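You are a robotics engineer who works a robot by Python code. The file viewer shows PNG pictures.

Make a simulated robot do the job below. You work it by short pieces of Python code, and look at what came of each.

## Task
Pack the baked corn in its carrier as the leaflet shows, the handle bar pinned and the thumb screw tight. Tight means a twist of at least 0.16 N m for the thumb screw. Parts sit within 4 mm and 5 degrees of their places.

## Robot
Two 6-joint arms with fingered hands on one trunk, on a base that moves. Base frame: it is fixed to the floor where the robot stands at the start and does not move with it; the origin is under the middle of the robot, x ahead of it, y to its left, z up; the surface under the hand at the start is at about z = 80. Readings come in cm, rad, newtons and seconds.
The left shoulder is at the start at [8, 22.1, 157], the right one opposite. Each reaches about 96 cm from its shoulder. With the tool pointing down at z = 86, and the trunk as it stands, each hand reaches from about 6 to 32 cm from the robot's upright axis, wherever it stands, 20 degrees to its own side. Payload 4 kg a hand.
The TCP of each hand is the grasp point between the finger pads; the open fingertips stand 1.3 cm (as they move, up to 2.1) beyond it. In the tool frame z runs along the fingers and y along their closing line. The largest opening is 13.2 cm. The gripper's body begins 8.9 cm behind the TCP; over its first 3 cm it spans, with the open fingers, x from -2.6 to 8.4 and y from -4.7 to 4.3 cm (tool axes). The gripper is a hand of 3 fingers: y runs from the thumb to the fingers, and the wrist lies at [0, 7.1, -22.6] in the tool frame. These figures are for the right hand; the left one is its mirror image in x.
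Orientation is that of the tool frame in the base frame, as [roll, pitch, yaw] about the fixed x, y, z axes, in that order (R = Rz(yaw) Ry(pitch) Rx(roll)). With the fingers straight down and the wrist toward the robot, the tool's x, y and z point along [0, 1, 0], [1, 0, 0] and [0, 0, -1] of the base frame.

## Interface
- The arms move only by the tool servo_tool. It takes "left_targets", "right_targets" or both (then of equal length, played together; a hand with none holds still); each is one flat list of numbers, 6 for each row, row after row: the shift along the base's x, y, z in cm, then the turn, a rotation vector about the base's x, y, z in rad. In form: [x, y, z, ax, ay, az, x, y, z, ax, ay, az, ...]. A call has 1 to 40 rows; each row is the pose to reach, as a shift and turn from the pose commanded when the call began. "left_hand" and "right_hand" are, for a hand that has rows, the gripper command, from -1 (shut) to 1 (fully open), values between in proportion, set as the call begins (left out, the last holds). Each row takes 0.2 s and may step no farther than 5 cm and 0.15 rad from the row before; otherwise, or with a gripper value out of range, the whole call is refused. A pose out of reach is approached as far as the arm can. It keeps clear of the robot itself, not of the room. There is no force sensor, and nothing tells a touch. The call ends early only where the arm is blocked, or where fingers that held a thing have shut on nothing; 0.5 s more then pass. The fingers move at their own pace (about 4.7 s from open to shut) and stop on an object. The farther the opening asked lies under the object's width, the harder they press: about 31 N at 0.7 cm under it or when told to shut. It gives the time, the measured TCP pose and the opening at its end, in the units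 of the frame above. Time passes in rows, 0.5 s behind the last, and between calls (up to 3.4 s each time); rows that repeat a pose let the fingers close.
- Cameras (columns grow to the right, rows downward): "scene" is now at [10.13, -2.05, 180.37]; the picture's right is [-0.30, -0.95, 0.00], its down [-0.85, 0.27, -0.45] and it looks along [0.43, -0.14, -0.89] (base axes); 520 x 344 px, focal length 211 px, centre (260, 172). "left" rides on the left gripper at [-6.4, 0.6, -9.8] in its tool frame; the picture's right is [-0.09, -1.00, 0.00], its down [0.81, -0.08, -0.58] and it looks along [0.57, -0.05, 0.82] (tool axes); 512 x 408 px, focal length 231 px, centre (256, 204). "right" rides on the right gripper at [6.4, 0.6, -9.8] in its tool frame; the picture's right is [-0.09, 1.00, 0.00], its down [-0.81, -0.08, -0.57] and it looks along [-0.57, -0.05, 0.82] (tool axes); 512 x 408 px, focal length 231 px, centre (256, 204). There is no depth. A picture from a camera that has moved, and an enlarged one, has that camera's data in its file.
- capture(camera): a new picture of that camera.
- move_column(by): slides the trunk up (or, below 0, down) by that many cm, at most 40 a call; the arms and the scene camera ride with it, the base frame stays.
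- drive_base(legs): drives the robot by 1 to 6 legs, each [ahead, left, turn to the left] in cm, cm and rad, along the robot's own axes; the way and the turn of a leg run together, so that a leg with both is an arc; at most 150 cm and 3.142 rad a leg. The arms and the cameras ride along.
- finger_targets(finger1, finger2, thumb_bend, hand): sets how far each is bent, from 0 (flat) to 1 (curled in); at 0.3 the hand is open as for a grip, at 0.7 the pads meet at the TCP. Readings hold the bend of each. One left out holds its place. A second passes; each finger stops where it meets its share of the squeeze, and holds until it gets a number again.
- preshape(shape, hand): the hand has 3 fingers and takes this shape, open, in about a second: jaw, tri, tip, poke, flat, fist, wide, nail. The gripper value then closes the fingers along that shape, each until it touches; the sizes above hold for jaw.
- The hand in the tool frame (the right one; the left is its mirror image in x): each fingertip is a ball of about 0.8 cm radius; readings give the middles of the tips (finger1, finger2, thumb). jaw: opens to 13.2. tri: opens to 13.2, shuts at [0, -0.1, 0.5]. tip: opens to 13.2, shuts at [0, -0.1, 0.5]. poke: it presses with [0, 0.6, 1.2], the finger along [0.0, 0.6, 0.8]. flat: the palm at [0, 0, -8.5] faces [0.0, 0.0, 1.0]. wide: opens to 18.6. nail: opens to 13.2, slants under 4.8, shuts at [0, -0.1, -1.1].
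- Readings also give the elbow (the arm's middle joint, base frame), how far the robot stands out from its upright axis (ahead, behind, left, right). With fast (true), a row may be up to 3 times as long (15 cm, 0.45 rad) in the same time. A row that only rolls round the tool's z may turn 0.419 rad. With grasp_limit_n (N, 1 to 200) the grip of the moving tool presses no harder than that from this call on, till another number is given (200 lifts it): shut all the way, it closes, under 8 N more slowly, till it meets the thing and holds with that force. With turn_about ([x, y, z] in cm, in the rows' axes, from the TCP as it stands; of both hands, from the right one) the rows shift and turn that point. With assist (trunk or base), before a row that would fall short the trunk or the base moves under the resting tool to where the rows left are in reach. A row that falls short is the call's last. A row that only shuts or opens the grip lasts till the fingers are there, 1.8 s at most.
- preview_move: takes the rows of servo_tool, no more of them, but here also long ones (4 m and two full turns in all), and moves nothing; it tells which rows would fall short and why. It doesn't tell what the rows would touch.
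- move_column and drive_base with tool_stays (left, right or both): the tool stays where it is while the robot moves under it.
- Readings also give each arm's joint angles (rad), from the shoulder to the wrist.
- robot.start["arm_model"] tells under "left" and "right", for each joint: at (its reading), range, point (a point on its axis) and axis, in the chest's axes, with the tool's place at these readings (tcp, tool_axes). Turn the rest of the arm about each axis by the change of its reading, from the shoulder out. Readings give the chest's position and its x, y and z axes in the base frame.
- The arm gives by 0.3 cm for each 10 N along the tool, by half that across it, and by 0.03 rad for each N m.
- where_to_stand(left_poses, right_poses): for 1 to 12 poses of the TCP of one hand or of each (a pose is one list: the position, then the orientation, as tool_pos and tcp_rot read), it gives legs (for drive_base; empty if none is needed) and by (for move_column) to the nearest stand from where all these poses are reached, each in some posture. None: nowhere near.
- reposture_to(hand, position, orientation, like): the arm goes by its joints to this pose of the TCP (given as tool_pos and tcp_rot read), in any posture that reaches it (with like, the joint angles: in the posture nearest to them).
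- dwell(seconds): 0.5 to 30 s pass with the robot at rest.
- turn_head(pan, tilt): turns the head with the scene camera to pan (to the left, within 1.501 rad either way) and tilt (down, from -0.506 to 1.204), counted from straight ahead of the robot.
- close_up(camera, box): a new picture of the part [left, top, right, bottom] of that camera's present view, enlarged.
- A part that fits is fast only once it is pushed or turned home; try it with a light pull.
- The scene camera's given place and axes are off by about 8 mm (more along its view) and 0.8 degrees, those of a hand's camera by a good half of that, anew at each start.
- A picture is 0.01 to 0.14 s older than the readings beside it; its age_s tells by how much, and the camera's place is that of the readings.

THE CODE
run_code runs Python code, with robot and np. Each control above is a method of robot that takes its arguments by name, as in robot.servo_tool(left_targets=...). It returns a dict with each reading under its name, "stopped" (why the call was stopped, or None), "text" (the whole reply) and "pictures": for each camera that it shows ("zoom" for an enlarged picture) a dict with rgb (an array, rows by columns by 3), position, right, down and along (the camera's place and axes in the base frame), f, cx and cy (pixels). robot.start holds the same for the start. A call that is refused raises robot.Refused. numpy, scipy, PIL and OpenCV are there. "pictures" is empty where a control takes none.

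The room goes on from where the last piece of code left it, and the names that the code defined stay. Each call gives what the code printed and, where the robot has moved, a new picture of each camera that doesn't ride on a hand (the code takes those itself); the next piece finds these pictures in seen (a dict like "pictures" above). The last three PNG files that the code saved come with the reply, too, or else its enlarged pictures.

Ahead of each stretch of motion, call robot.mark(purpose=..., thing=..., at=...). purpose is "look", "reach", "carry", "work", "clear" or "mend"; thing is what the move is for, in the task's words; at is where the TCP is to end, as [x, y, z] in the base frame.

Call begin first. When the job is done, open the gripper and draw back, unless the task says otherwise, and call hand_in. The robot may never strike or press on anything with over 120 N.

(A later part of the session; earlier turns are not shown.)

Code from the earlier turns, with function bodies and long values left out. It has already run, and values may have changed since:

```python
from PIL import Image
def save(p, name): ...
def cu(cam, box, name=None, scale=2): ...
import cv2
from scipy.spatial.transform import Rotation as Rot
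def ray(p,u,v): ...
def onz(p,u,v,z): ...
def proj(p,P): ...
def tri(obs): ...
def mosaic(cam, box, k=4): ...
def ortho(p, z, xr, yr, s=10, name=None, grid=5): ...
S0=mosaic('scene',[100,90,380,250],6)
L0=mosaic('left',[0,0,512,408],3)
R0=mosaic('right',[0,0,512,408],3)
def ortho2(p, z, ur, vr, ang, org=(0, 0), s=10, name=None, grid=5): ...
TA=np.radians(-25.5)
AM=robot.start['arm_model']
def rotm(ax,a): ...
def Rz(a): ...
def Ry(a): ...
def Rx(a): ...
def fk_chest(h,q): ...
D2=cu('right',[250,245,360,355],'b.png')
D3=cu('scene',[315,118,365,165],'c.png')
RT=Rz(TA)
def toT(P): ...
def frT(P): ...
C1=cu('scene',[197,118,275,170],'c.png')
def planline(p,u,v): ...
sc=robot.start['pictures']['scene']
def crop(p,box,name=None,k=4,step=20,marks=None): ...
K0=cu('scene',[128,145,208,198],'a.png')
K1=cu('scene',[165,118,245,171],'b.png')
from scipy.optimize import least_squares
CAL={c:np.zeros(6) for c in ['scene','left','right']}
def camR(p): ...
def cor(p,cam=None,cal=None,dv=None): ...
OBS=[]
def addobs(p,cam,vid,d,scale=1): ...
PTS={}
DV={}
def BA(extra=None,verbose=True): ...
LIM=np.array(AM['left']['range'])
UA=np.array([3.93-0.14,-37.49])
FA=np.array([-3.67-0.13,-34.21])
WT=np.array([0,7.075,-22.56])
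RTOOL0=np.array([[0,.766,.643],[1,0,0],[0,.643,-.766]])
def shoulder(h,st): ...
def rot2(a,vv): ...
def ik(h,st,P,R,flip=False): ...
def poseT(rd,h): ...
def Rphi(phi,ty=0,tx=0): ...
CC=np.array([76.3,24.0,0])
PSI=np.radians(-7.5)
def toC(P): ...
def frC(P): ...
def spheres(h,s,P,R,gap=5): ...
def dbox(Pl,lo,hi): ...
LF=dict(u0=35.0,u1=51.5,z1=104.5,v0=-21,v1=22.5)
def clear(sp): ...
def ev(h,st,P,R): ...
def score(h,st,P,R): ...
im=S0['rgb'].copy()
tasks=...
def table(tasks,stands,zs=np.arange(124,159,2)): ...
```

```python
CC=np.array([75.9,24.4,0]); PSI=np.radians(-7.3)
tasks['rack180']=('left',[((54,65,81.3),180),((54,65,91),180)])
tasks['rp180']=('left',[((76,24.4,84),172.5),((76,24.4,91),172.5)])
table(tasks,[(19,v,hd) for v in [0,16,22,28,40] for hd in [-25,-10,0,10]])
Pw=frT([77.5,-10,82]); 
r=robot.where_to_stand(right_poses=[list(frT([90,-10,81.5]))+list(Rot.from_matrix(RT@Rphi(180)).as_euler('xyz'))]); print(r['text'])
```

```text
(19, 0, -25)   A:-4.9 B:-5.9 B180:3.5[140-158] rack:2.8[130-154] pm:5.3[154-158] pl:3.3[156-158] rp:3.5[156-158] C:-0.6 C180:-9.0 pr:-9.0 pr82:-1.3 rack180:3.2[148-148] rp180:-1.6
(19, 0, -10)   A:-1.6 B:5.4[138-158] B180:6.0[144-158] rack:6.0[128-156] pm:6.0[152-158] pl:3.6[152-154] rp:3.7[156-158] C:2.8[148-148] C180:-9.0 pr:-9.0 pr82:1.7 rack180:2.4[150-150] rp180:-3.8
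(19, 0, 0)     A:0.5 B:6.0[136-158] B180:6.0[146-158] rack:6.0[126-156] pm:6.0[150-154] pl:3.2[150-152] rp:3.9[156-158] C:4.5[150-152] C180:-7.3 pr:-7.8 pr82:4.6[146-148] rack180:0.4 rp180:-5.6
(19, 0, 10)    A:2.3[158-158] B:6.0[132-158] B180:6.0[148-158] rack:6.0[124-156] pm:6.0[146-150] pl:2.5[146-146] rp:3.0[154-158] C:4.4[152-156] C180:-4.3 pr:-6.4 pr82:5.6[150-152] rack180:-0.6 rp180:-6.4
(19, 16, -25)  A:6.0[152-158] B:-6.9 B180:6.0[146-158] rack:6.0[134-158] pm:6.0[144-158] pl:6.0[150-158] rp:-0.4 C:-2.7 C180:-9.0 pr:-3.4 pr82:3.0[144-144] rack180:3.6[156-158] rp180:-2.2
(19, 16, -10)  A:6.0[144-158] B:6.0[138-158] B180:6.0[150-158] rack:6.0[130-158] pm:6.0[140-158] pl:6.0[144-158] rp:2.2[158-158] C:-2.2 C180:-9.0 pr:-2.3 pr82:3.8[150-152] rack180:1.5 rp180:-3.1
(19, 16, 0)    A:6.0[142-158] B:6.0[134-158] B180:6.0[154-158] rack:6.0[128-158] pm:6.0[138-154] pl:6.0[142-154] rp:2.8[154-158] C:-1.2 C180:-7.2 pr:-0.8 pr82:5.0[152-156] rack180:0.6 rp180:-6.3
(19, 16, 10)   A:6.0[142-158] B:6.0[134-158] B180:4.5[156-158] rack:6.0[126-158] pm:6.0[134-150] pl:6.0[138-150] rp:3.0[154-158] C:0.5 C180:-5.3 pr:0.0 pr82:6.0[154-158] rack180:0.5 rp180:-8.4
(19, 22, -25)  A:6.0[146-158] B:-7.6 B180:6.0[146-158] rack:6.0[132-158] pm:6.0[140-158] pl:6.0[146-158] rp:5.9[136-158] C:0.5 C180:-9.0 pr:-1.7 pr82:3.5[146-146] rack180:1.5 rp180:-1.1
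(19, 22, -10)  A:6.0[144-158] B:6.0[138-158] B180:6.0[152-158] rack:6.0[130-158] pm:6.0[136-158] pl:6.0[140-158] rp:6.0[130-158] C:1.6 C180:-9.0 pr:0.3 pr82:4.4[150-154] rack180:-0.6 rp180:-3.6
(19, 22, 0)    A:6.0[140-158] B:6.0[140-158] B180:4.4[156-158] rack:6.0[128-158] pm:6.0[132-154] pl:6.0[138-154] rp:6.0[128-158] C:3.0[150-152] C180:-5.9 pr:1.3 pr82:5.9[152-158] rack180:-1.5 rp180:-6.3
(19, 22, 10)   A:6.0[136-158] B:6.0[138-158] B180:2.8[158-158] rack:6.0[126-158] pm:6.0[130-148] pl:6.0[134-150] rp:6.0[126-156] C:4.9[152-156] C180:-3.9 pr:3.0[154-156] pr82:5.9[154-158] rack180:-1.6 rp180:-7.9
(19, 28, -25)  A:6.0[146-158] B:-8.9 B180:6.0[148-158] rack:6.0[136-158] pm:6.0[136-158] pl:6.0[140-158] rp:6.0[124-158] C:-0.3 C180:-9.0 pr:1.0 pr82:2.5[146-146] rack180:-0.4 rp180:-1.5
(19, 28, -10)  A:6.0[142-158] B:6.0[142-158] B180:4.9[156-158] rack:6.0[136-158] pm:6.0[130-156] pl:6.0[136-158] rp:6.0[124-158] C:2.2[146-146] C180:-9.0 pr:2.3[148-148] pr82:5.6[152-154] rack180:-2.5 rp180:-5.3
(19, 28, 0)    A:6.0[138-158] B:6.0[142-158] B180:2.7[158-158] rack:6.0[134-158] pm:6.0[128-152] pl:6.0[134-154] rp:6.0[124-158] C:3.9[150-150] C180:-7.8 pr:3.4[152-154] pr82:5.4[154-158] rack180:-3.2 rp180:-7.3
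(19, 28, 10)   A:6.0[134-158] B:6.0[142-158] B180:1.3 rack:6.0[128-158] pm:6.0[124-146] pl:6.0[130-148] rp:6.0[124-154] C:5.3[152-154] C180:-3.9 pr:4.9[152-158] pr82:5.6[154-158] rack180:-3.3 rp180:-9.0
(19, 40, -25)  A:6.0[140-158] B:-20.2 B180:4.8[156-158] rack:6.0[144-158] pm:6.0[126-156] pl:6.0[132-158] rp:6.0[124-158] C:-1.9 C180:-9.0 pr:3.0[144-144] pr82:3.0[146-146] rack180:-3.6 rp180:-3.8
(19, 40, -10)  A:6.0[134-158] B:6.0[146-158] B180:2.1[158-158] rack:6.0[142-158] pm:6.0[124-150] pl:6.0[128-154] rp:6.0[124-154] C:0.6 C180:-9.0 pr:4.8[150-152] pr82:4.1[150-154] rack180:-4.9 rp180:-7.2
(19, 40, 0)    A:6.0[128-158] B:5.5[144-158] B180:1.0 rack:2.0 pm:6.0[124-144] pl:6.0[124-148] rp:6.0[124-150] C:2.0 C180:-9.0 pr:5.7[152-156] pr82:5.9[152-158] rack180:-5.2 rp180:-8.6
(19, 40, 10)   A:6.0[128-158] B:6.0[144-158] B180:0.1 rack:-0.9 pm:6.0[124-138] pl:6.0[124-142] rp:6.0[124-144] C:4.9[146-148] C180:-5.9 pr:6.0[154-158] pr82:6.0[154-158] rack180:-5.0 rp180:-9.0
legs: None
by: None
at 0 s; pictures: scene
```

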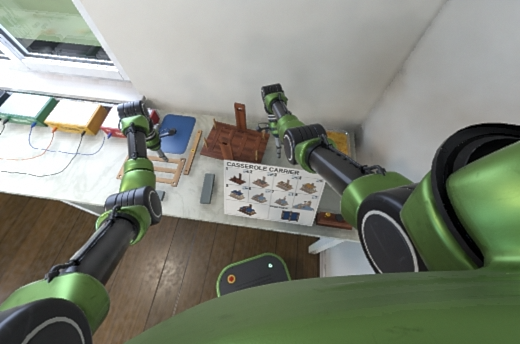

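```python
def shoulder(h,st):
    u,v,hd,z=st; return np.array([u,v,z-0.2])+Rz(hd)@np.array([8.3,22.08 if h=='left' else -22.08,0.0])
def score(h,st,P,ph):
    ph=np.atleast_1d(ph)
    s=ev(h,st,P,Rphi(*ph))
    if s is None: return -9
    sg=1 if h=='left' else -1
    q6=sg*s['q'][6]
    if (ph[0]>300 and q6<0) or (ph[0]<60 and q6>0): return -5
    return min(s['margin']*30,s['cl']['wall']*1.5,s['cl']['leaf'],6)
def table(tasks,stands,zs=np.arange(124,159,1)):
    for b in stands:
        line='%-14s'%str(b)
        for n,(h,ps) in tasks.items():
            sc=np.array([min(score(h,(b[0],b[1],np.radians(b[2]),z),P,ph) for P,ph in ps) for z in zs])
            ok=zs[sc>3.0]
            line+=' %s:%.1f%s'%(n,sc.max(),('[%d-%d]'%(ok.min(),ok.max())) if len(ok) else '')
        print(line)
print(Rphi(0,8)@WT, Rphi(360,-8)@WT)
def mk(tc,tr): return {
'A':('left',[((47,33,81.3),274),((47,33,93),274)]),
'B':('left',[((40,61,81.3),360),((40,61,92),360)]),
'rack':('left',[((54,65,81.3),(360,tr)),((54,65,92),(360,tr))]),
'pm':('left',[((76,24.4,83),262.5),((76,24,92),262.5)]),
'pl':('left',[((77,32.4,83),262.5),((77,32,92),262.5)]),
'rp':('left',[((76,24.4,84),(352.5,tr)),((76,24.4,92),(352.5,tr))]),
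'C':('right',[((84.5,-10,81.3),(0,tc)),((84.5,-10,85),(0,tc))]),
'pr82':('right',[((75,16.4,83),(82.5,tc)),((75,16.4,92),(82.5,tc))]),
}
sgn=np.sign((Rphi(0,8)@WT)[1])
for t in [5,10]:
    print('lean',t); table(mk(-sgn*t,sgn*t),[(19,v,hd) for v in [6,9,12,15] for hd in [-3,5]])
```

```text
[-7.075  3.14  22.34 ] [-7.075 -3.14  22.34 ]
lean 5
(19, 6, -3)    A:5.0[156-158] B:6.0[138-158] rack:6.0[131-158] pm:6.0[149-157] pl:6.0[148-155] rp:1.1 C:-5.0 pr82:4.6[148-149]
(19, 6, 5)     A:6.0[153-158] B:6.0[136-158] rack:6.0[129-158] pm:6.0[146-154] pl:6.0[146-152] rp:0.3 C:-5.0 pr82:5.4[150-153]
(19, 9, -3)    A:6.0[152-158] B:6.0[138-158] rack:6.0[131-158] pm:6.0[143-158] pl:6.0[147-156] rp:-1.9 C:-5.0 pr82:4.7[149-151]
(19, 9, 5)     A:6.0[150-158] B:6.0[135-158] rack:6.0[129-158] pm:6.0[140-154] pl:6.0[144-153] rp:-2.6 C:-2.5 pr82:6.0[151-154]
(19, 12, -3)   A:6.0[147-158] B:6.0[137-158] rack:6.0[131-158] pm:6.0[141-157] pl:6.0[145-156] rp:-5.0 C:-1.1 pr82:5.2[150-152]
(19, 12, 5)    A:6.0[146-158] B:6.0[135-158] rack:6.0[129-158] pm:6.0[138-154] pl:6.0[143-153] rp:-5.0 C:0.5 pr82:6.0[152-156]
(19, 15, -3)   A:6.0[143-158] B:6.0[137-158] rack:6.0[131-158] pm:6.0[138-157] pl:6.0[143-157] rp:-5.0 C:1.5 pr82:5.7[151-153]
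(19, 15, 5)    A:6.0[142-158] B:6.0[134-158] rack:6.0[129-158] pm:6.0[136-154] pl:6.0[141-153] rp:-5.0 C:3.7[155-156] pr82:6.0[153-157]
lean 10
(19, 6, -3)    A:5.0[156-158] B:6.0[138-158] rack:6.0[132-158] pm:6.0[149-157] pl:6.0[148-155] rp:3.2[158-158] C:-3.6 pr82:3.9[146-147]
(19, 6, 5)     A:6.0[153-158] B:6.0[136-158] rack:6.0[130-158] pm:6.0[146-154] pl:6.0[146-152] rp:2.4 C:-1.6 pr82:4.9[149-151]
(19, 9, -3)    A:6.0[152-158] B:6.0[138-158] rack:6.0[133-158] pm:6.0[143-158] pl:6.0[147-156] rp:0.3 C:-0.8 pr82:4.3[147-148]
(19, 9, 5)     A:6.0[150-158] B:6.0[135-158] rack:6.0[130-158] pm:6.0[140-154] pl:6.0[144-153] rp:-0.3 C:1.1 pr82:5.7[150-152]
(19, 12, -3)   A:6.0[147-158] B:6.0[137-158] rack:6.0[133-158] pm:6.0[141-157] pl:6.0[145-156] rp:-2.6 C:1.8 pr82:4.3[148-150]
(19, 12, 5)    A:6.0[146-158] B:6.0[135-158] rack:6.0[131-158] pm:6.0[138-154] pl:6.0[143-153] rp:-3.1 C:3.5[155-156] pr82:5.9[151-154]
(19, 15, -3)   A:6.0[143-158] B:6.0[137-158] rack:6.0[132-158] pm:6.0[138-157] pl:6.0[143-157] rp:-5.0 C:3.9[151-152] pr82:4.8[149-151]
(19, 15, 5)    A:6.0[142-158] B:6.0[134-158] rack:6.0[130-158] pm:6.0[136-154] pl:6.0[141-153] rp:-5.0 C:5.4[153-155] pr82:6.0[151-155]
at 0 s; pictures: none, as the robot has not moved
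```

```python
from scipy.spatial.transform import Slerp
from scipy.ndimage import gaussian_filter1d
ST=dict(robot.start)
def upd(r):
    for k,v in r.items():
        if k not in('pictures','text'): ST[k]=v
    return r
def stand():
    c=toT(ST['chest position']); a=np.array(ST['chest axes'])[0]; hd=np.arctan2(a[1],a[0])-TA
    return (c[0]-0.5*np.cos(hd),c[1]-0.5*np.sin(hd),hd,c[2])
def pose(h): return poseT(ST,h)
def angs(R):
    # phi, ty, tx
    M=Rphi(0).T@R; a,b,c=Rot.from_matrix(M).as_euler('ZYX'); return np.array([(-np.degrees(a))%360,np.degrees(b),np.degrees(c)])
def status(hs=('left','right')):
    s=stand(); print('t',ST['time_s'],'stopped',ST['stopped'],'stand',np.round([s[0],s[1],np.degrees(s[2]),s[3]],2))
    for h in hs:
        P,R=pose(h); print(' ',h,P.round(2),angs(R).round(2),'open',ST[h+'_opening'],'q',ST[h+'_joint angles'])
def fkT(h,st,q):
    p,R,_,_=fk_chest(h,q); C=Rz(st[2])@Ry(0.0037)
    return C@(p+[0.9,0,-0.2])+[st[0],st[1],st[3]], C@Rot.from_matrix(R).as_matrix()
def dense(wps,blend=3.0,rs=32.):
    # wps: list of (P,R); returns dense path, corners rounded
    P=np.array([w[0] for w in wps],float); Rr=Rot.from_matrix(np.array([w[1] for w in wps]))
    seg=np.maximum(np.maximum(np.linalg.norm(np.diff(P,axis=0),axis=1),(Rr[1:]*Rr[:-1].inv()).magnitude()*rs),1e-4)
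    s=np.r_[0,np.cumsum(seg)]; n=max(int(s[-1]/0.05),10); t=np.linspace(0,s[-1],n)
    Pd=np.c_[[np.interp(t,s,P[:,i]) for i in range(3)]].T; Q=Slerp(s,Rr)(t).as_quat()
    for i in range(1,n):
        if Q[i]@Q[i-1]<0: Q[i]*=-1
    A=np.c_[Pd,Q]
    if blend and len(wps)>2:
        k=min(int(blend/(s[-1]/n)),n-2)
        if k>1:
            ker=np.hanning(2*k+1); ker/=ker.sum()
            Ap=np.r_[2*A[0]-A[k:0:-1],A,2*A[-1]-A[-2:-k-2:-1]]
            A=np.c_[[np.convolve(Ap[:,i],ker,'valid') for i in range(7)]].T
    return A[:,:3],Rot.from_quat(A[:,3:])
def timed(Pd,Rd,v=4.0,w=0.135,n=None,vend=0.5,vstart=0.8,acc=1.0):
    ds=np.maximum(np.linalg.norm(np.diff(Pd,axis=0),axis=1),(Rd[1:]*Rd[:-1].inv()).magnitude()*v/w)+1e-7
    s=np.r_[0,np.cumsum(ds)]; sm=(s[1:]+s[:-1])/2
    sp=np.minimum(v,np.minimum(np.sqrt(min(vstart,v)**2+2*acc*sm),np.sqrt(min(vend,v)**2+2*acc*0.6*(s[-1]-sm))))
    t=np.r_[0,np.cumsum(ds/sp)]; N=n or int(np.ceil(t[-1])); tt=np.linspace(0,t[-1],N+1)[1:]
    return [(np.array([np.interp(x,t,Pd[:,i]) for i in range(3)]),R) for x,R in zip(tt,Slerp(t,Rd)(tt).as_matrix())]
def plan(h,wps,blend=3.0,start=None,**k): return timed(*dense([start or pose(h)]+[(np.array(p,float),R) for p,R in wps],blend),**k)
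def planj(h,P,R,st=None,**k):
    st=st or stand(); P0,R0_=pose(h); q0=ik(h,st,P0,R0_)['q']; q1=ik(h,st,P,R)['q']
    t=np.linspace(0,1,200); F=[fkT(h,st,q0+(q1-q0)*x) for x in t]
    e0=P0-F[0][0]; e1=np.array(P)-F[-1][0]; r0=Rot.from_matrix(R0_@F[0][1].T).as_rotvec(); r1=Rot.from_matrix(R@F[-1][1].T).as_rotvec()
    Pd=np.array([f[0]+e0*(1-x)+e1*x for f,x in zip(F,t)]); Rd=Rot.from_rotvec(np.outer(1-t,r0)+np.outer(t,r1))*Rot.from_matrix(np.array([f[1] for f in F]))
    return timed(Pd,Rd,**k)
def fingersph(P,R,gap):
    o=[]
    for x,sg in [(1.2,1),(-1.2,1),(0,-1)]:
        y=gap/2+0.8
        o+= [(*(P+R@[x,sg*y,0.5]),0.9),(*(P+R@[x,sg*max(y*0.75+1.3,2.5),-2.5]),1.2),(*(P+R@[x,sg*(y*0.35+2.6),-5.5]),1.4)]
    return np.array(o)
def check(h,rows,st=None,gap=None,show=True):
    st=st or stand(); gap=ST[h+'_opening'] if gap is None else gap
    m=9;cl={};qs=[];sps=[];zmin=999
    for P,R in rows:
        s=ev(h,st,P,R)
        if s is None: print(h,'UNREACHABLE',P); return None
        sp=np.r_[s['sp'],fingersph(P,R,gap)]; sps.append(sp); zmin=min(zmin,(sp[:,2]-sp[:,3]).min())
        m=min(m,s['margin']); qs.append(s['q'])
        for k,v in clear(sp).items(): cl[k]=min(cl.get(k,99),round(float(v),1))
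    qs=np.array(qs); jump=np.abs(np.diff(qs,axis=0)).max() if len(qs)>1 else 0
    if show: print(h,len(rows),'rows; margin %.2f jump %.2f zmin %.1f'%(m,jump,zmin),cl,'q_end',qs[-1].round(2))
    return sps
def torows(rows,ref):
    return [float(x) for P,R in rows for x in np.r_[frT(P-ref[0]),frT(Rot.from_matrix(R@ref[1].T).as_rotvec())]]
def gv(w): return float(np.clip(w/13.2*2-1,-1,1))
def run(left=None,right=None,lg=None,rg=None,quiet=False,refs=None,**k):
    d={h:list(x) for h,x in [('left',left),('right',right)] if x is not None}
    n=max(len(x) for x in d.values())
    for h in d: d[h]+= [d[h][-1]]*(n-len(d[h]))
    ref={h:pose(h) for h in d}; ref.update(refs or {})
    for i in range(0,n,40):
        a=dict(k)
        for h in d:
            a[h+'_targets']=torows(d[h][i:i+40],ref[h]); ref[h]=d[h][i:i+40][-1]
        if i==0:
            if lg is not None: a['left_hand']=lg
            if rg is not None: a['right_hand']=rg
        r=upd(robot.servo_tool(**a))
        if r['stopped']: print('STOPPED',r['stopped']); break
    if not quiet: status(list(d))
    return r
def preview(left=None,right=None):
    a={}
    for h,x in [('left',left),('right',right)]:
        if x is not None: a[h+'_targets']=torows(x[::int(np.ceil(len(x)/39))]+[x[-1]],pose(h))
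    print(robot.preview_move(**a)['text'])
def ride(P,R,st_from,st_to):
    M=Rz(st_to[2]-st_from[2]); return M@(np.array(P)-[st_from[0],st_from[1],st_from[3]])+[st_to[0],st_to[1],st_to[3]], M@R
status()
st1=(19,22,np.radians(7),152); st1h=(19,22,np.radians(7),157)
gl=ride((47,34,106),Rphi(274),st1h,stand()); gr=ride((82,-10,103),Rphi(4,-4),st1h,stand())
print(gl[0],gr[0])
rr=planj('right',*gr); rl=planj('left',*gl,n=len(rr))
check('right',rr); check('left',rl)
print(np.array([p for p,_ in rr])[::3]); print(np.array([p for p,_ in rl])[::3])
preview(rl,rr)
for x in np.linspace(0,1,5):
    s=tuple(np.array(stand())*(1-x)+np.array(st1h)*x)
    check('left',[ride(*gl,stand(),s)],s,gap=8); check('right',[ride(*gr,stand(),s)],s,gap=8)
check('left',[ride(*gl,stand(),st1)],st1,gap=8); check('right',[ride(*gr,stand(),st1)],st1,gap=8);
```

```text
t 0.0 stopped None stand [  0.01  -0.    25.5  157.  ]
  left [ 56.31  51.32 103.89] [205.45  -0.06 -28.62] open 13.2 q [0.0, 0.639, 0.0, 0.99, 0.0, -1.826, 0.0]
  right [67.8   3.09 98.7 ] [205.51   0.     0.09] open 13.17 q [0.07, 0.784, 0.0, 0.548, -0.051, -2.026, -0.077]
[ 22.759  20.26  106.   ] [ 69.911 -10.361 103.   ]
right 30 rows; margin -0.02 jump 0.11 zmin 93.8 {'wall': 16.2, 'leaf': 9.5, 'upr': 14.8} q_end [ 0.41  0.25  0.    1.56  0.3  -1.17  2.79]
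left 30 rows; margin 0.19 jump 0.09 zmin 95.3 {'wall': 34.9, 'leaf': 6.4, 'upr': 16.8} q_end [-0.3  -0.4   0.    2.31  0.68 -1.68  1.97]
[[ 68.265   2.767  98.575]
 [ 71.164   0.254  98.068]
 [ 73.656  -3.215  98.148]
 [ 74.739  -6.63   98.631]
 [ 74.576  -9.565  99.175]
 [ 73.544 -11.654  99.61 ]
 [ 72.137 -12.672  99.969]
 [ 70.85  -12.59  100.483]
 [ 70.071 -11.62  101.483]
 [ 69.907 -10.665 102.592]]
[[ 56.189  51.027 103.703]
 [ 55.223  49.167 102.658]
 [ 52.736  45.757 101.251]
 [ 49.011  41.763 100.273]
 [ 44.352  37.435  99.913]
 [ 39.181  33.017 100.27 ]
 [ 33.953  28.779 101.333]
 [ 29.126  25.015 102.935]
 [ 25.632  22.374 104.479]
 [ 23.476  20.783 105.598]]
right hand would fall short: row 29 (row 29: joint 5 at its end (1 is at the shoulder); short by 0.4 cm and 4.468 rad; another posture of the arm reaches the last pose; with assist the robot looks for a place from which the rows are in reach)
left fingertips at the last pose, as now bent (base frame): [[30.6, 15.8, 105.7], [28.2, 15.9, 105.7], [28.6, 1.0, 105.8]]
right fingertips at the last pose, as now bent (base frame): [[51.1, -40.2, 102.5], [51.2, -37.8, 102.6], [66.1, -39.8, 102.6]]
left 1 rows; margin 0.25 jump 0.00 zmin 104.6 {'wall': 60.3, 'leaf': 22.0, 'upr': 37.4} q_end [-0.3  -0.4   0.    2.31  0.68 -1.68  1.97]
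right 1 rows; margin 0.22 jump 0.00 zmin 101.5 {'wall': 22.6, 'leaf': 12.1, 'upr': 30.1} q_end [ 0.41  0.25  0.    1.56  0.3  -1.17  2.79]
left 1 rows; margin 0.25 jump 0.00 zmin 104.6 {'wall': 61.3, 'leaf': 17.0, 'upr': 31.8} q_end [-0.3  -0.4   0.    2.31  0.68 -1.68  1.97]
right 1 rows; margin 0.22 jump 0.00 zmin 101.5 {'wall': 19.0, 'leaf': 12.0, 'upr': 29.4} q_end [ 0.41  0.25  0.    1.56  0.3  -1.17  2.79]
left 1 rows; margin 0.25 jump 0.00 zmin 104.6 {'wall': 55.0, 'leaf': 12.3, 'upr': 26.9} q_end [-0.3  -0.4   0.    2.31  0.68 -1.68  1.97]
right 1 rows; margin 0.22 jump 0.00 zmin 101.5 {'wall': 15.7, 'leaf': 11.0, 'upr': 29.1} q_end [ 0.41  0.25  0.    1.56  0.3  -1.17  2.79]
left 1 rows; margin 0.25 jump 0.00 zmin 104.6 {'wall': 48.9, 'leaf': 8.3, 'upr': 22.4} q_end [-0.3  -0.4   0.    2.31  0.68 -1.68  1.97]
right 1 rows; margin 0.22 jump 0.00 zmin 101.5 {'wall': 12.8, 'leaf': 10.1, 'upr': 29.0} q_end [ 0.41  0.25  0.    1.56  0.3  -1.17  2.79]
left 1 rows; margin 0.25 jump 0.00 zmin 104.6 {'wall': 43.0, 'leaf': 6.9, 'upr': 17.7} q_end [-0.3  -0.4   0.    2.31  0.68 -1.68  1.97]
right 1 rows; margin 0.22 jump 0.00 zmin 101.5 {'wall': 10.4, 'leaf': 9.8, 'upr': 28.9} q_end [ 0.41  0.25  0.    1.56  0.3  -1.17  2.79]
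left 1 rows; margin 0.25 jump 0.00 zmin 99.6 {'wall': 43.0, 'leaf': 5.9, 'upr': 15.8} q_end [-0.3  -0.4   0.    2.31  0.68 -1.68  1.97]
right 1 rows; margin 0.22 jump 0.00 zmin 96.5 {'wall': 10.4, 'leaf': 4.8, 'upr': 28.6} q_end [ 0.41  0.25  0.    1.56  0.3  -1.17  2.79]
at 0 s; pictures: scene
```

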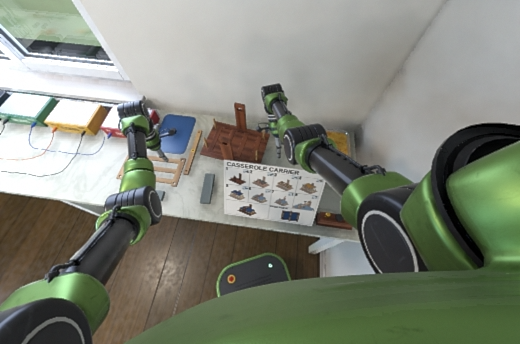

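```python
def torows(rows,ref):
    out=[];prev=np.zeros(3)
    for P,R in rows:
        rv=Rot.from_matrix(R@ref[1].T).as_rotvec(); a=np.linalg.norm(rv)
        if a>1e-6:
            alt=rv*(1-2*np.pi/a)
            if np.linalg.norm(alt-prev)<np.linalg.norm(rv-prev): rv=alt
        prev=rv; out+=[float(x) for x in np.r_[frT(P-ref[0]),frT(rv)]]
    return out
def previewok(left=None,right=None):
    a={}
    for h,x in [('left',left),('right',right)]:
        if x is not None: a[h+'_targets']=torows(x[::int(np.ceil(len(x)/39))]+[x[-1]],pose(h))
    t=robot.preview_move(**a)['text']; print([l for l in t.split('\n') if 'fingertips' not in l]); return 'fall short' not in t
rl=plan('left',[((48,35,101),Rphi(274))],n=len(rr)); check('left',rl)
for x in np.linspace(0,1,4):
    s=tuple(np.array(stand())*(1-x)+np.array(st1h)*x); check('left',rl[-1:],s,gap=8)
V={}
def snap(cam,vid,k=3,box=None,name=None):
    box=box or ([0,0,520,344] if cam=='scene' else [0,0,512,408])
    base=robot.capture(camera=cam)['pictures'][cam]; b=np.asarray(base['rgb']).astype(np.float32)
    H,W=b.shape[:2]; l,t,rr_,bt=box
    out=np.zeros((int((bt-t)*k),int((rr_-l)*k),3),np.uint8)
    P=dict(base); P['f']=base['f']*k; P['cx']=(base['cx']-l)*k; P['cy']=(base['cy']-t)*k
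    tw,th=int(np.ceil(W/k))+2,int(np.ceil(H/k))+2
    for y in range(t,bt,th-2):
        for x in range(l,rr_,tw-2):
            x0=max(min(x,W-tw),0);y0=max(min(y,H-th),0)
            z=robot.close_up(camera=cam,box=[x0,y0,min(x0+tw,W),min(y0+th,H)])['pictures']['zoom']
            s=P['f']/z['f']; zi=np.asarray(z['rgb']).astype(np.float32)
            zi*=b[y0:y0+th,x0:x0+tw].mean()/zi.mean()
            M=np.array([[s,0,P['cx']-s*z['cx']+0.5*s-0.5],[0,s,P['cy']-s*z['cy']+0.5*s-0.5]])
            w=cv2.warpAffine(zi,M,(out.shape[1],out.shape[0]),flags=cv2.INTER_CUBIC,borderMode=cv2.BORDER_REPLICATE)
            m=cv2.warpAffine(np.ones(zi.shape[:2],np.uint8),M,(out.shape[1],out.shape[0]),flags=cv2.INTER_NEAREST)>0
            out[m]=np.clip(w[m],0,255)
    P['rgb']=out; P['cam']=cam; P['vid']=vid
    if cam!='scene': P['tool']=pose(cam)
    V[vid]=P
    if name: save(P,name)
    return P
def mark(purpose,thing,P): robot.mark(purpose=purpose,thing=thing,at=[float(x) for x in frT(P)])
if previewok(rl,rr):
    mark('reach','stone',rl[-1][0])
    run(rl,rr,lg=gv(7.5),rg=gv(7.5))
    snap('left','l1',name='a.png'); snap('right','r1',name='b.png'); snap('scene','s1',6,[100,90,380,250],name='c.png')
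```

```text
left 30 rows; margin 0.05 jump 0.07 zmin 99.0 {'wall': 34.8, 'leaf': 4.2, 'upr': 15.1} q_end [-0.09  0.41  0.    1.26  0.69 -1.83  1.41]
left 1 rows; margin 0.18 jump 0.00 zmin 99.6 {'wall': 42.0, 'leaf': 6.7, 'upr': 15.6} q_end [-0.09  0.41  0.    1.26  0.69 -1.83  1.41]
left 1 rows; margin 0.15 jump 0.00 zmin 99.6 {'wall': 42.0, 'leaf': 6.7, 'upr': 15.6} q_end [-0.07  0.11  0.    1.68  0.72 -1.86  1.56]
left 1 rows; margin 0.22 jump 0.00 zmin 99.6 {'wall': 42.0, 'leaf': 6.7, 'upr': 15.6} q_end [-0.1  -0.16  0.    1.97  0.72 -1.79  1.68]
left 1 rows; margin 0.40 jump 0.00 zmin 99.6 {'wall': 42.0, 'leaf': 6.7, 'upr': 15.6} q_end [-0.25 -0.4   0.    2.16  0.68 -1.59  1.84]
['every row is in reach']
t 7.2 stopped None stand [ -0.04  -0.1   25.5  157.03]
  left [ 47.68  34.92 101.23] [273.92  -0.06  -0.03] open 7.49 q [-0.087, 0.403, 0.0, 1.276, 0.693, -1.836, 1.414]
  right [ 70.01 -10.49 102.93] [22.45 -4.13 -0.21] open 7.48 q [0.407, 0.25, 0.0, 1.55, 0.304, -1.164, 2.786]
at 7 s; pictures: scene, a.png, b.png, c.png
```

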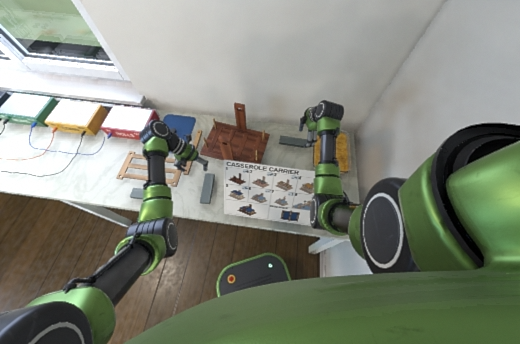

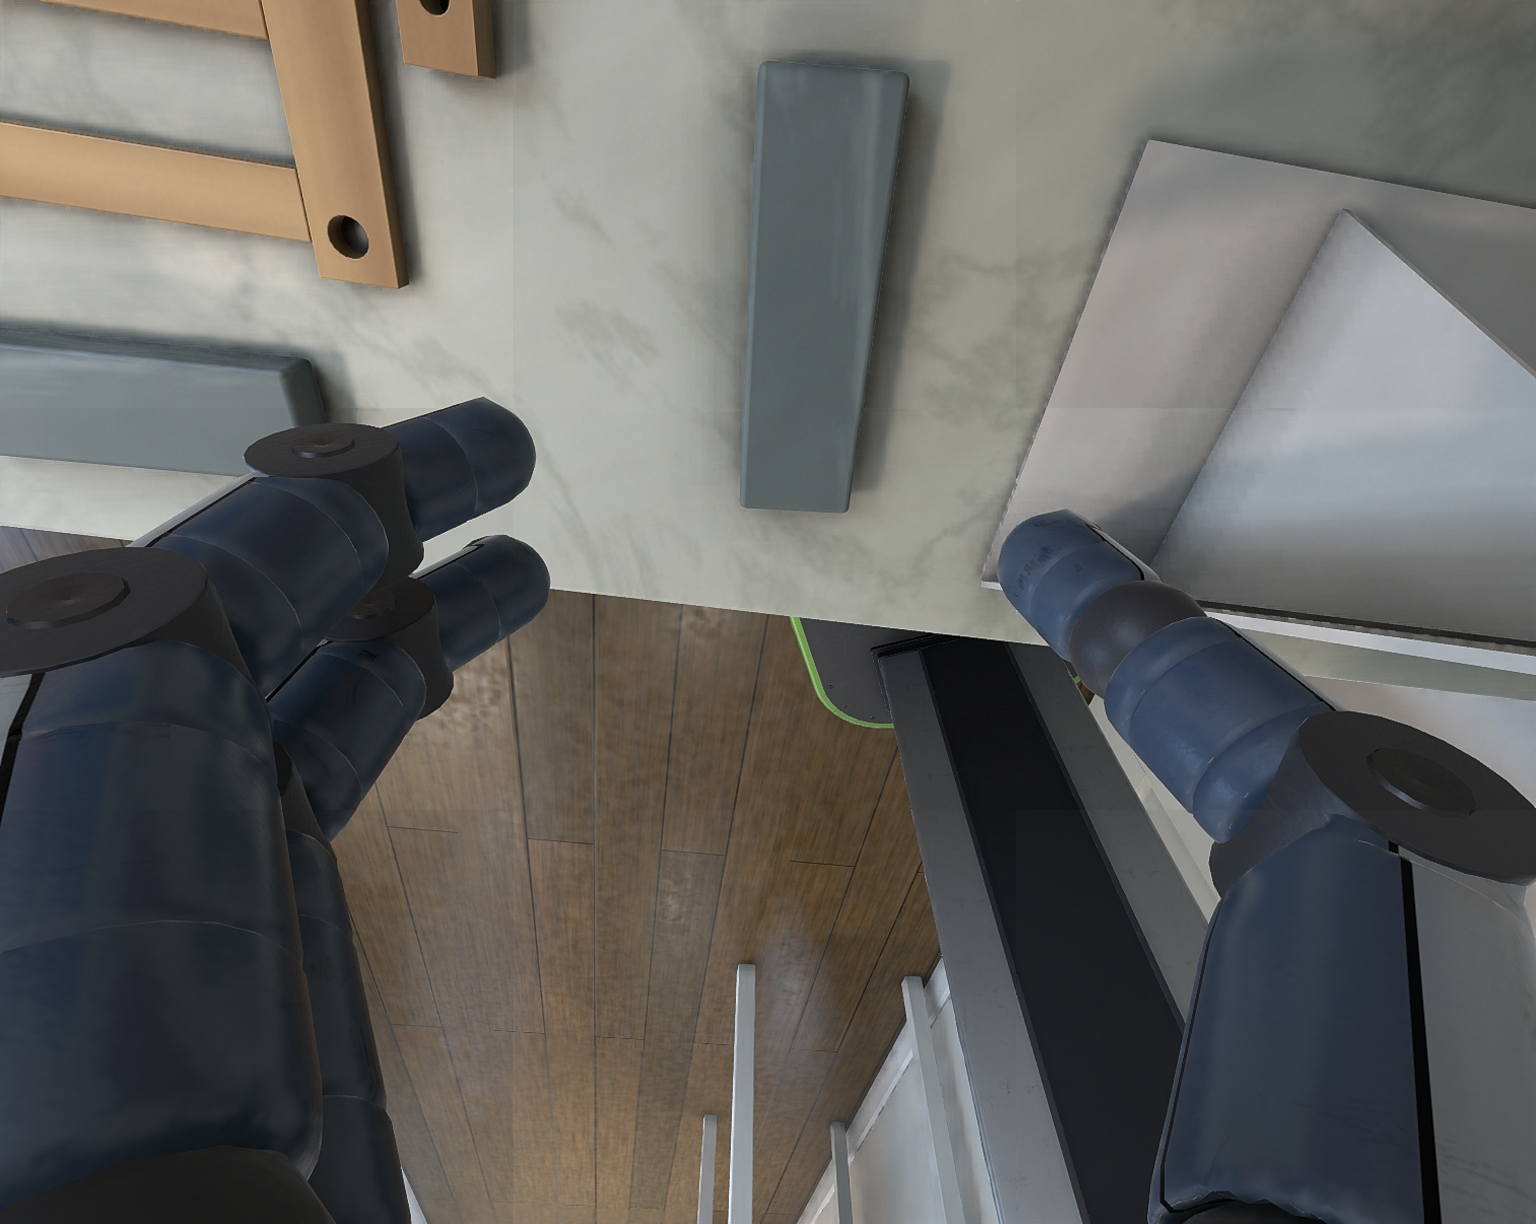

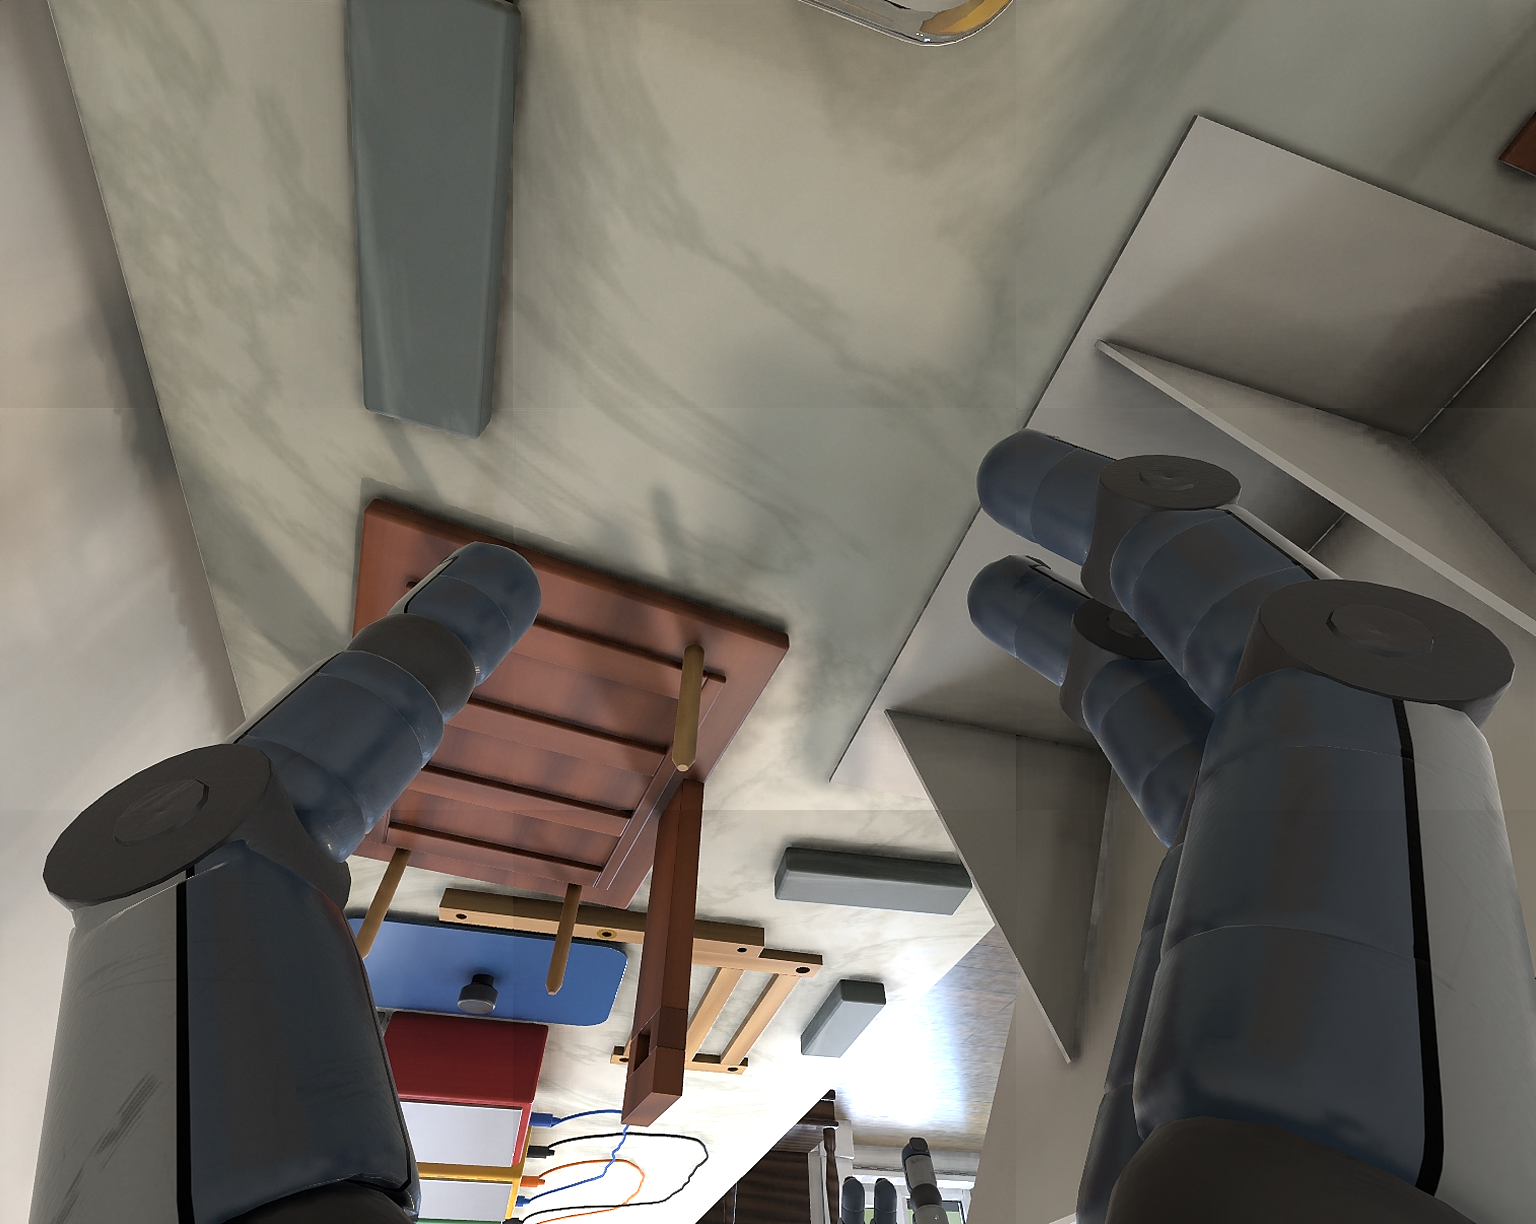

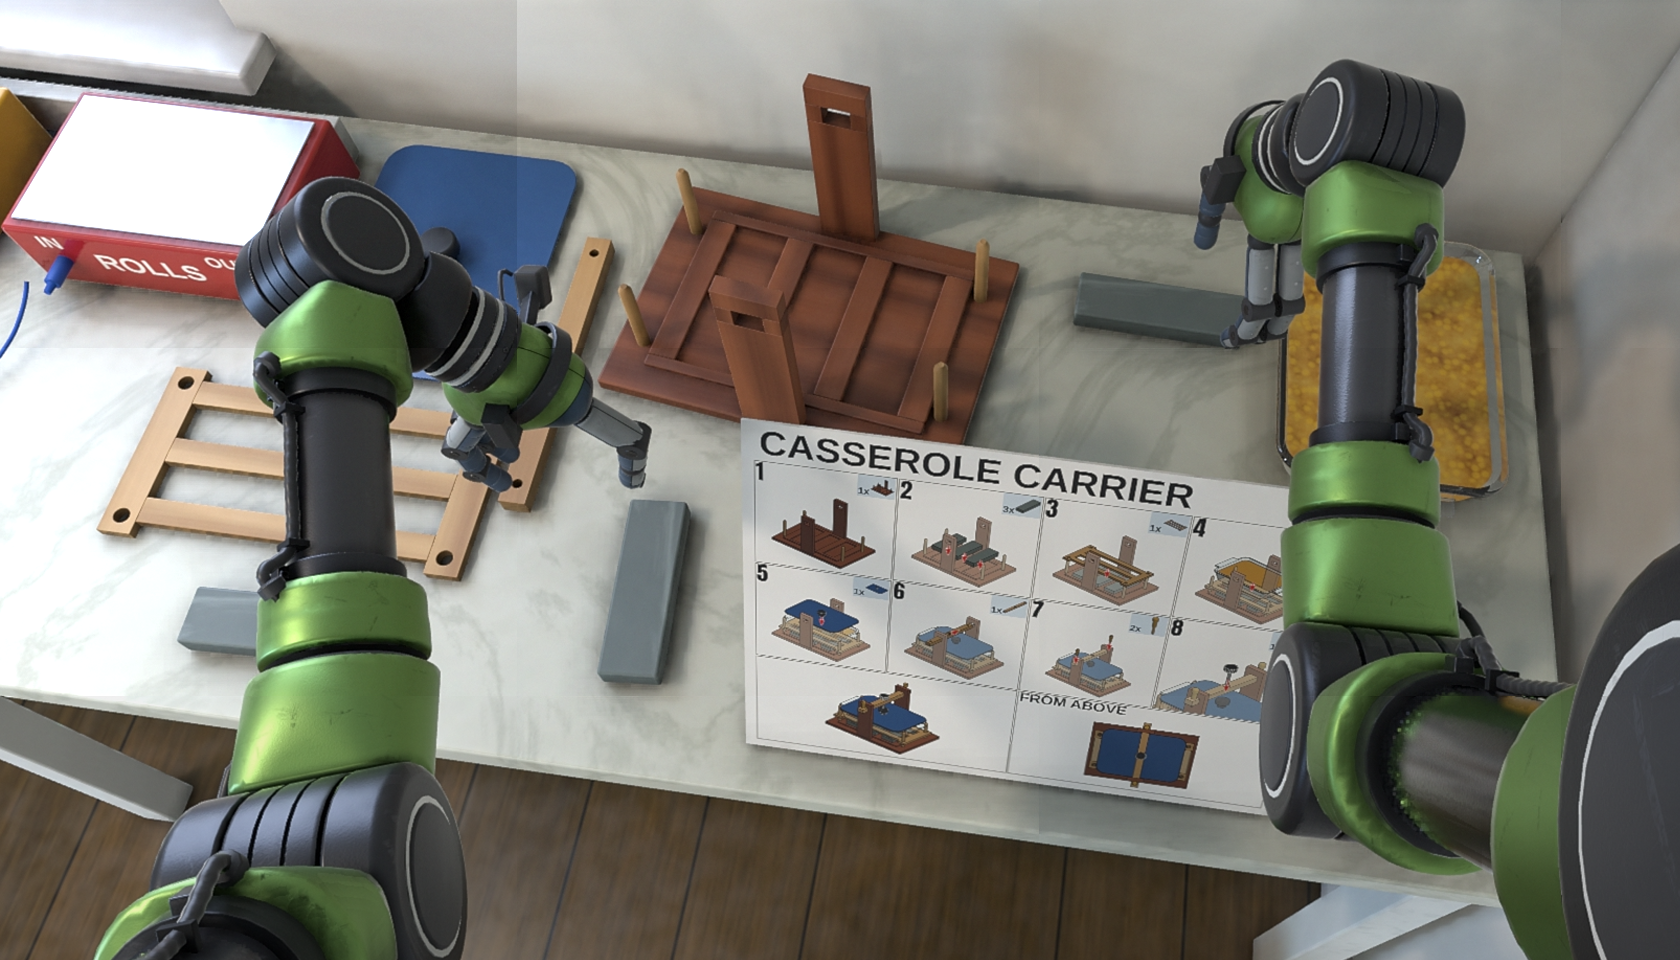

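```python
addobs(V['l1'],'left','l1',dict(rNR=(348.5,236.5),rcNRo=(399,288),rcNRi=(319,277),bcNL=(404,63),bcNR=(477,75),lfBL=(1149,140)))
addobs(V['r1'],'right','r1',dict(dNR=(683.5,767),dNL=(552,992),bF=(460,916),bC=(606,934),bN=(742,949),rNR=(803,970),rNL=(734,1069),rFL=(619,1060),lfBL=(831,781),lfBR=(1198,117),baseNR=(788,647)))
addobs(R0,'right','r0',dict(lfBR=(391,673),baseNR=(651,63)))
addobs(V['s1'],'scene','s1',dict(rNL=(121.5,515.5),rFL=(186,382.5),rNR=(444.5,558),bF=(594,253),bN=(517,483.5),dNL=(624,286),dNR=(941,364),dFR=(982.5,242),dFL=(682,170)))
OBS[:]=[o for o in OBS if o[2]!='baseFR']
def ex(P):
    r=[]
    for grp in [['rFR','rNR','rFL','rNL','rcFRo','rcNRo','rcNRi','rcFRi'],['bN','bC','bF','bcNL','bcNR'],['dNR','dFR','dNL','dFL'],['lfBL','lfBR']]+GROUPS:
        z=np.array([P[n][2] for n in grp if n in P])
        if len(z)>1: r+=list((z-z.mean())/0.02)
    return r
GROUPS=[]
BA(ex)
c=cor(V['l1'])
for z in [20,25,30]: print(z,onz(c,880,657,z),onz(c,1050,645,z),onz(c,860,727,z),onz(c,795,625,z))
c1=cor(V['s1']); print('leg',toT(onz(c1,190,790,0)),toT(onz(c1,180,818,0)),toT(onz(c1,1255,940,0)))
print('edge',toT(onz(c,560,589,80)),toT(onz(c,1000,640,80)),toT(onz(c,10,527,80)))
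```

```text
scene [ 0.118  0.054 -0.087] [ 0.441  0.629 -0.713] +- [0.363 0.366 0.405] [0.188 0.184 0.145]
left [-0.026  0.412  0.731] [-0.235  0.057  0.375] +- [0.142 0.207 0.155] [0.193 0.196 0.171]
right [0.232 0.144 0.345] [ 0.073 -0.141  0.246] +- [0.077 0.142 0.216] [0.112 0.131 0.154]
     rFR [60.93 50.84 81.05] [0.13 0.13 0.23] s0:0.1 l0:0.0
     rNR [47.34 50.63 81.05] [0.14 0.13 0.23] s0:0.7 l0:0.4 l1:0.4 r1:0.1 s1:0.4
      bN [54.84 46.36 81.87] [0.12 0.12 0.23] s0:0.4 l0:0.4 r1:0.5 s1:0.5
      bC [67.5  46.56 81.87] [0.11 0.11 0.23] s0:0.2 l0:0.2 r1:0.5
   rcFRo [62.45 49.26 81.05] [0.13 0.12 0.23] s0:0.7 l0:0.4
   rcNRo [45.82 49.01 81.05] [0.14 0.13 0.23] s0:0.8 l0:0.7 l1:0.7
   rcNRi [45.74 51.97 81.05] [0.15 0.14 0.23] s0:0.7 l0:0.3 l1:0.8
   rcFRi [62.47 52.23 81.05] [0.14 0.13 0.23] s0:0.6 l0:0.4
    bcNL [52.97 47.46 81.87] [0.12 0.12 0.23] s0:0.5 l0:0.7 l1:0.7
    bcNR [53.03 45.18 81.87] [0.12 0.11 0.23] s0:0.5 l0:0.6 l1:0.5
     rFL [60.61 79.6  81.05] [0.22 0.23 0.23] l0:0.9 r1:3.2 s1:0.3
     rNL [46.93 79.35 81.05] [0.22 0.24 0.23] l0:0.2 r1:1.0 s1:0.3
     dNR [67.52 10.99 90.12] [0.06 0.07 0.22] r0:0.2 s0:0.4 r1:0.2 s1:0.6
     dFR [80.94  9.3  90.12] [0.1  0.08 0.22] r0:0.2 s0:0.4 s1:0.5
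    p3FR [82.37 12.75 82.46] [0.76 0.21 1.17] r0:0.3 s0:0.7
     dNL [71.2  39.42 90.11] [0.12 0.12 0.22] s0:0.7 r1:1.0 s1:0.3
     dFL [84.68 37.72 90.12] [0.15 0.13 0.22] s0:0.5 s1:0.5
      bF [80.11 46.72 81.87] [0.14 0.14 0.23] s0:0.1 r1:0.3 s1:0.2
   lugFR [ 94.21 -33.55  84.58] [0.17 0.33 0.31] r0:0.7 s0:0.7
    lfBL [54.88 21.89 80.46] [0.1  0.12 0.2 ] l1:0.2 r1:0.5
    lfBR [ 55.48 -19.66  80.46] [0.11 0.09 0.2 ] r1:0.5 r0:0.5
  baseNR [62.19  9.27 81.38] [0.06 0.08 0.25] r1:1.0 r0:0.5
20 [-12.576  11.859  20.   ] [-18.189 -15.729  20.   ] [-27.656  18.544  20.   ] [-2.007 23.793 20.   ]
25 [-8.379 11.714 25.   ] [-13.683 -14.352  25.   ] [-22.627  18.03   25.   ] [ 1.607 22.99  25.   ]
30 [-4.182 11.569 30.   ] [ -9.176 -12.975  30.   ] [-17.598  17.516  30.   ] [ 5.221 22.186 30.   ]
leg [ 37.928 113.742   0.   ] [ 33.99  113.471   0.   ] [ 40.093 -36.72    0.   ]
edge [31.668 43.272 80.   ] [31.962 19.073 80.   ] [31.236 70.143 80.   ]
at 7 s; pictures: none, as the robot has not moved
```

```python
CC=np.array([76.08,24.36,0]); PSI=np.radians(-7.35)
LF.update(v0=-20,v1=22)
def mk(tc,tr): return {
'A':('left',[((47,33,81.3),274),((47,33,93),274)]),
'B':('left',[((40,61,81.3),360),((40,61,92),360)]),
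'B180':('left',[((40,61,81.3),180),((40,61,85),180)]),
'rack':('left',[((54,65,81.3),(360,tr)),((54,65,92),(360,tr))]),
'r180':('left',[((54,65,81.3),180),((54,65,90),180)]),
'pm':('left',[((76,24.4,83),262.5),((76,24,92),262.5)]),
'pl':('left',[((77,32.4,83),262.5),((77,32,92),262.5)]),
'rp':('left',[((76,24.4,84),(352.5,tr)),((76,24.4,92),(352.5,tr))]),
'C':('right',[((84.5,-10,81.3),(0,tc)),((84.5,-10,85),(0,tc))]),
'C360':('right',[((84.5,-10,81.3),360),((84.5,-10,85),360)]),
'C180':('right',[((84.5,-10,81.3),180),((84.5,-10,85),180)]),
'pr82':('right',[((75,16.4,83),(82.5,tc)),((75,16.4,92),(82.5,tc))]),
'pr':('right',[((75,16.4,83),262.5),((75,16.4,92),262.5)]),
}
table(mk(0,0),[(u,v,hd) for u in [26,31] for v in [0,6,22,28] for hd in [-5,8,20]])
```

```text
(26, 0, -5)    A:-1.8 B:3.8[143-158] B180:6.0[142-158] rack:6.0[133-158] r180:5.2[151-154] pm:6.0[155-158] pl:5.7[155-158] rp:3.3[158-158] C:-5.0 C360:5.9[154-157] C180:-3.1 pr82:5.7[150-153] pr:-6.1
(26, 0, 8)     A:1.0 B:6.0[140-158] B180:6.0[145-158] rack:6.0[130-158] r180:4.0[152-153] pm:6.0[152-158] pl:6.0[152-157] rp:3.6[157-158] C:-5.0 C360:5.8[156-158] C180:-0.8 pr82:6.0[153-158] pr:-4.1
(26, 0, 20)    A:2.9 B:6.0[136-158] B180:6.0[148-158] rack:6.0[127-158] r180:1.5 pm:6.0[150-155] pl:5.4[148-152] rp:3.0 C:-5.0 C360:4.6[157-158] C180:1.5 pr82:6.0[155-158] pr:-2.1
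(26, 6, -5)    A:2.1 B:3.4[144-158] B180:6.0[144-158] rack:6.0[134-158] r180:6.0[154-158] pm:6.0[152-158] pl:6.0[152-158] rp:-1.3 C:-5.0 C360:4.2[155-158] C180:-2.7 pr82:6.0[153-157] pr:-3.0
(26, 6, 8)     A:5.5[155-158] B:6.0[140-158] B180:6.0[148-158] rack:6.0[131-158] r180:4.4[156-157] pm:6.0[147-158] pl:6.0[149-158] rp:-2.8 C:-5.0 C360:1.9 C180:-0.7 pr82:6.0[155-158] pr:-1.6
(26, 6, 20)    A:6.0[152-158] B:6.0[136-158] B180:6.0[151-158] rack:6.0[128-158] r180:2.5 pm:6.0[142-155] pl:6.0[146-153] rp:-2.9 C:-5.0 C360:-1.5 C180:1.4 pr82:5.0[156-158] pr:0.3
(26, 22, -5)   A:6.0[145-158] B:0.8 B180:6.0[148-158] rack:6.0[135-158] r180:0.9 pm:6.0[136-158] pl:6.0[141-158] rp:-5.0 C:6.0[154-158] C360:-5.0 C180:-3.4 pr82:5.2[156-158] pr:3.8[155-156]
(26, 22, 8)    A:6.0[143-158] B:6.0[142-158] B180:6.0[153-158] rack:6.0[133-158] r180:-0.7 pm:6.0[133-158] pl:6.0[139-158] rp:-5.0 C:5.8[156-158] C360:-5.0 C180:-0.7 pr82:4.0[157-158] pr:3.6[158-158]
(26, 22, 20)   A:6.0[139-158] B:6.0[141-158] B180:4.4[157-158] rack:6.0[128-158] r180:-1.2 pm:6.0[131-153] pl:6.0[136-154] rp:-5.0 C:5.3[156-158] C360:-5.0 C180:1.6 pr82:3.6[158-158] pr:2.9
(26, 28, -5)   A:6.0[144-158] B:-1.9 B180:6.0[150-158] rack:6.0[140-158] r180:-0.9 pm:6.0[131-158] pl:6.0[137-158] rp:-5.0 C:6.0[153-157] C360:-5.0 C180:-2.6 pr82:4.7[156-158] pr:6.0[154-158]
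(26, 28, 8)    A:6.0[141-158] B:6.0[145-158] B180:4.9[156-158] rack:6.0[138-158] r180:-2.4 pm:6.0[129-156] pl:6.0[134-158] rp:-5.0 C:6.0[155-158] C360:-5.0 C180:-1.1 pr82:3.8[157-158] pr:5.1[156-158]
(26, 28, 20)   A:6.0[137-158] B:6.0[144-158] B180:2.8 rack:6.0[134-158] r180:-2.9 pm:6.0[126-151] pl:6.0[132-153] rp:-5.0 C:6.0[155-158] C360:-5.0 C180:0.9 pr82:3.5[158-158] pr:4.6[157-158]
(31, 0, -5)    A:-3.4 B:0.1 B180:6.0[145-158] rack:6.0[138-158] r180:6.0[149-156] pm:5.0[156-158] pl:4.0[157-158] rp:3.3[158-158] C:-5.0 C360:6.0[155-158] C180:-0.3 pr82:6.0[152-157] pr:-4.9
(31, 0, 8)     A:-0.8 B:6.0[144-158] B180:6.0[142-158] rack:6.0[133-158] r180:6.0[152-156] pm:6.0[154-158] pl:6.0[154-158] rp:3.4[158-158] C:-5.0 C360:4.7[157-158] C180:1.5 pr82:6.0[154-158] pr:-3.5
(31, 0, 20)    A:1.3 B:6.0[140-158] B180:6.0[146-158] rack:6.0[130-158] r180:3.7[153-153] pm:6.0[152-158] pl:6.0[151-157] rp:3.0[158-158] C:-5.0 C360:4.1[157-158] C180:2.4 pr82:6.0[155-158] pr:-1.7
(31, 6, -5)    A:-0.3 B:-0.9 B180:6.0[144-158] rack:6.0[137-158] r180:6.0[152-158] pm:6.0[153-158] pl:6.0[154-158] rp:-1.7 C:-5.0 C360:4.4[156-158] C180:-0.4 pr82:6.0[154-158] pr:-2.0
(31, 6, 8)     A:3.6[158-158] B:6.0[144-158] B180:6.0[144-158] rack:6.0[134-158] r180:5.7[155-158] pm:6.0[149-158] pl:6.0[151-158] rp:-3.4 C:-5.0 C360:2.5 C180:1.7 pr82:5.5[156-158] pr:-0.6
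(31, 6, 20)    A:5.9[154-158] B:6.0[140-158] B180:6.0[148-158] rack:6.0[131-158] r180:4.1[156-158] pm:6.0[144-158] pl:6.0[149-158] rp:-3.4 C:-5.0 C360:-1.1 C180:2.4 pr82:4.7[156-158] pr:-1.0
(31, 22, -5)   A:6.0[147-158] B:-6.8 B180:6.0[140-158] rack:6.0[137-158] r180:2.6 pm:6.0[136-158] pl:6.0[142-158] rp:-5.0 C:5.6[156-158] C360:-5.0 C180:0.1 pr82:4.2[157-158] pr:3.2[158-158]
(31, 22, 8)    A:6.0[145-158] B:6.0[143-158] B180:6.0[148-158] rack:6.0[137-158] r180:0.3 pm:6.0[134-158] pl:6.0[140-158] rp:-5.0 C:4.8[157-158] C360:-5.0 C180:1.6 pr82:3.7[157-158] pr:1.8
(31, 22, 20)   A:6.0[143-158] B:6.0[142-158] B180:6.0[154-158] rack:6.0[134-158] r180:-0.9 pm:6.0[133-158] pl:6.0[138-158] rp:-5.0 C:4.7[157-158] C360:-5.0 C180:2.4 pr82:3.6[158-158] pr:1.4
(31, 28, -5)   A:6.0[145-158] B:-12.1 B180:6.0[141-158] rack:6.0[141-158] r180:0.9 pm:6.0[132-158] pl:6.0[137-158] rp:-5.0 C:6.0[155-158] C360:-5.0 C180:-0.7 pr82:3.8[157-158] pr:4.5[157-158]
(31, 28, 8)    A:6.0[143-158] B:3.7[145-158] B180:6.0[151-158] rack:6.0[141-158] r180:-1.4 pm:6.0[130-158] pl:6.0[136-158] rp:-5.0 C:5.7[156-158] C360:-5.0 C180:1.3 pr82:3.5[158-158] pr:3.7[158-158]
(31, 28, 20)   A:6.0[141-158] B:6.0[145-158] B180:4.8[156-158] rack:6.0[139-158] r180:-2.5 pm:6.0[128-156] pl:6.0[134-158] rp:-5.0 C:5.9[155-158] C360:-5.0 C180:2.4 pr82:3.5[158-158] pr:4.0[157-158]
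at 7 s; pictures: none, as the robot has not moved
```

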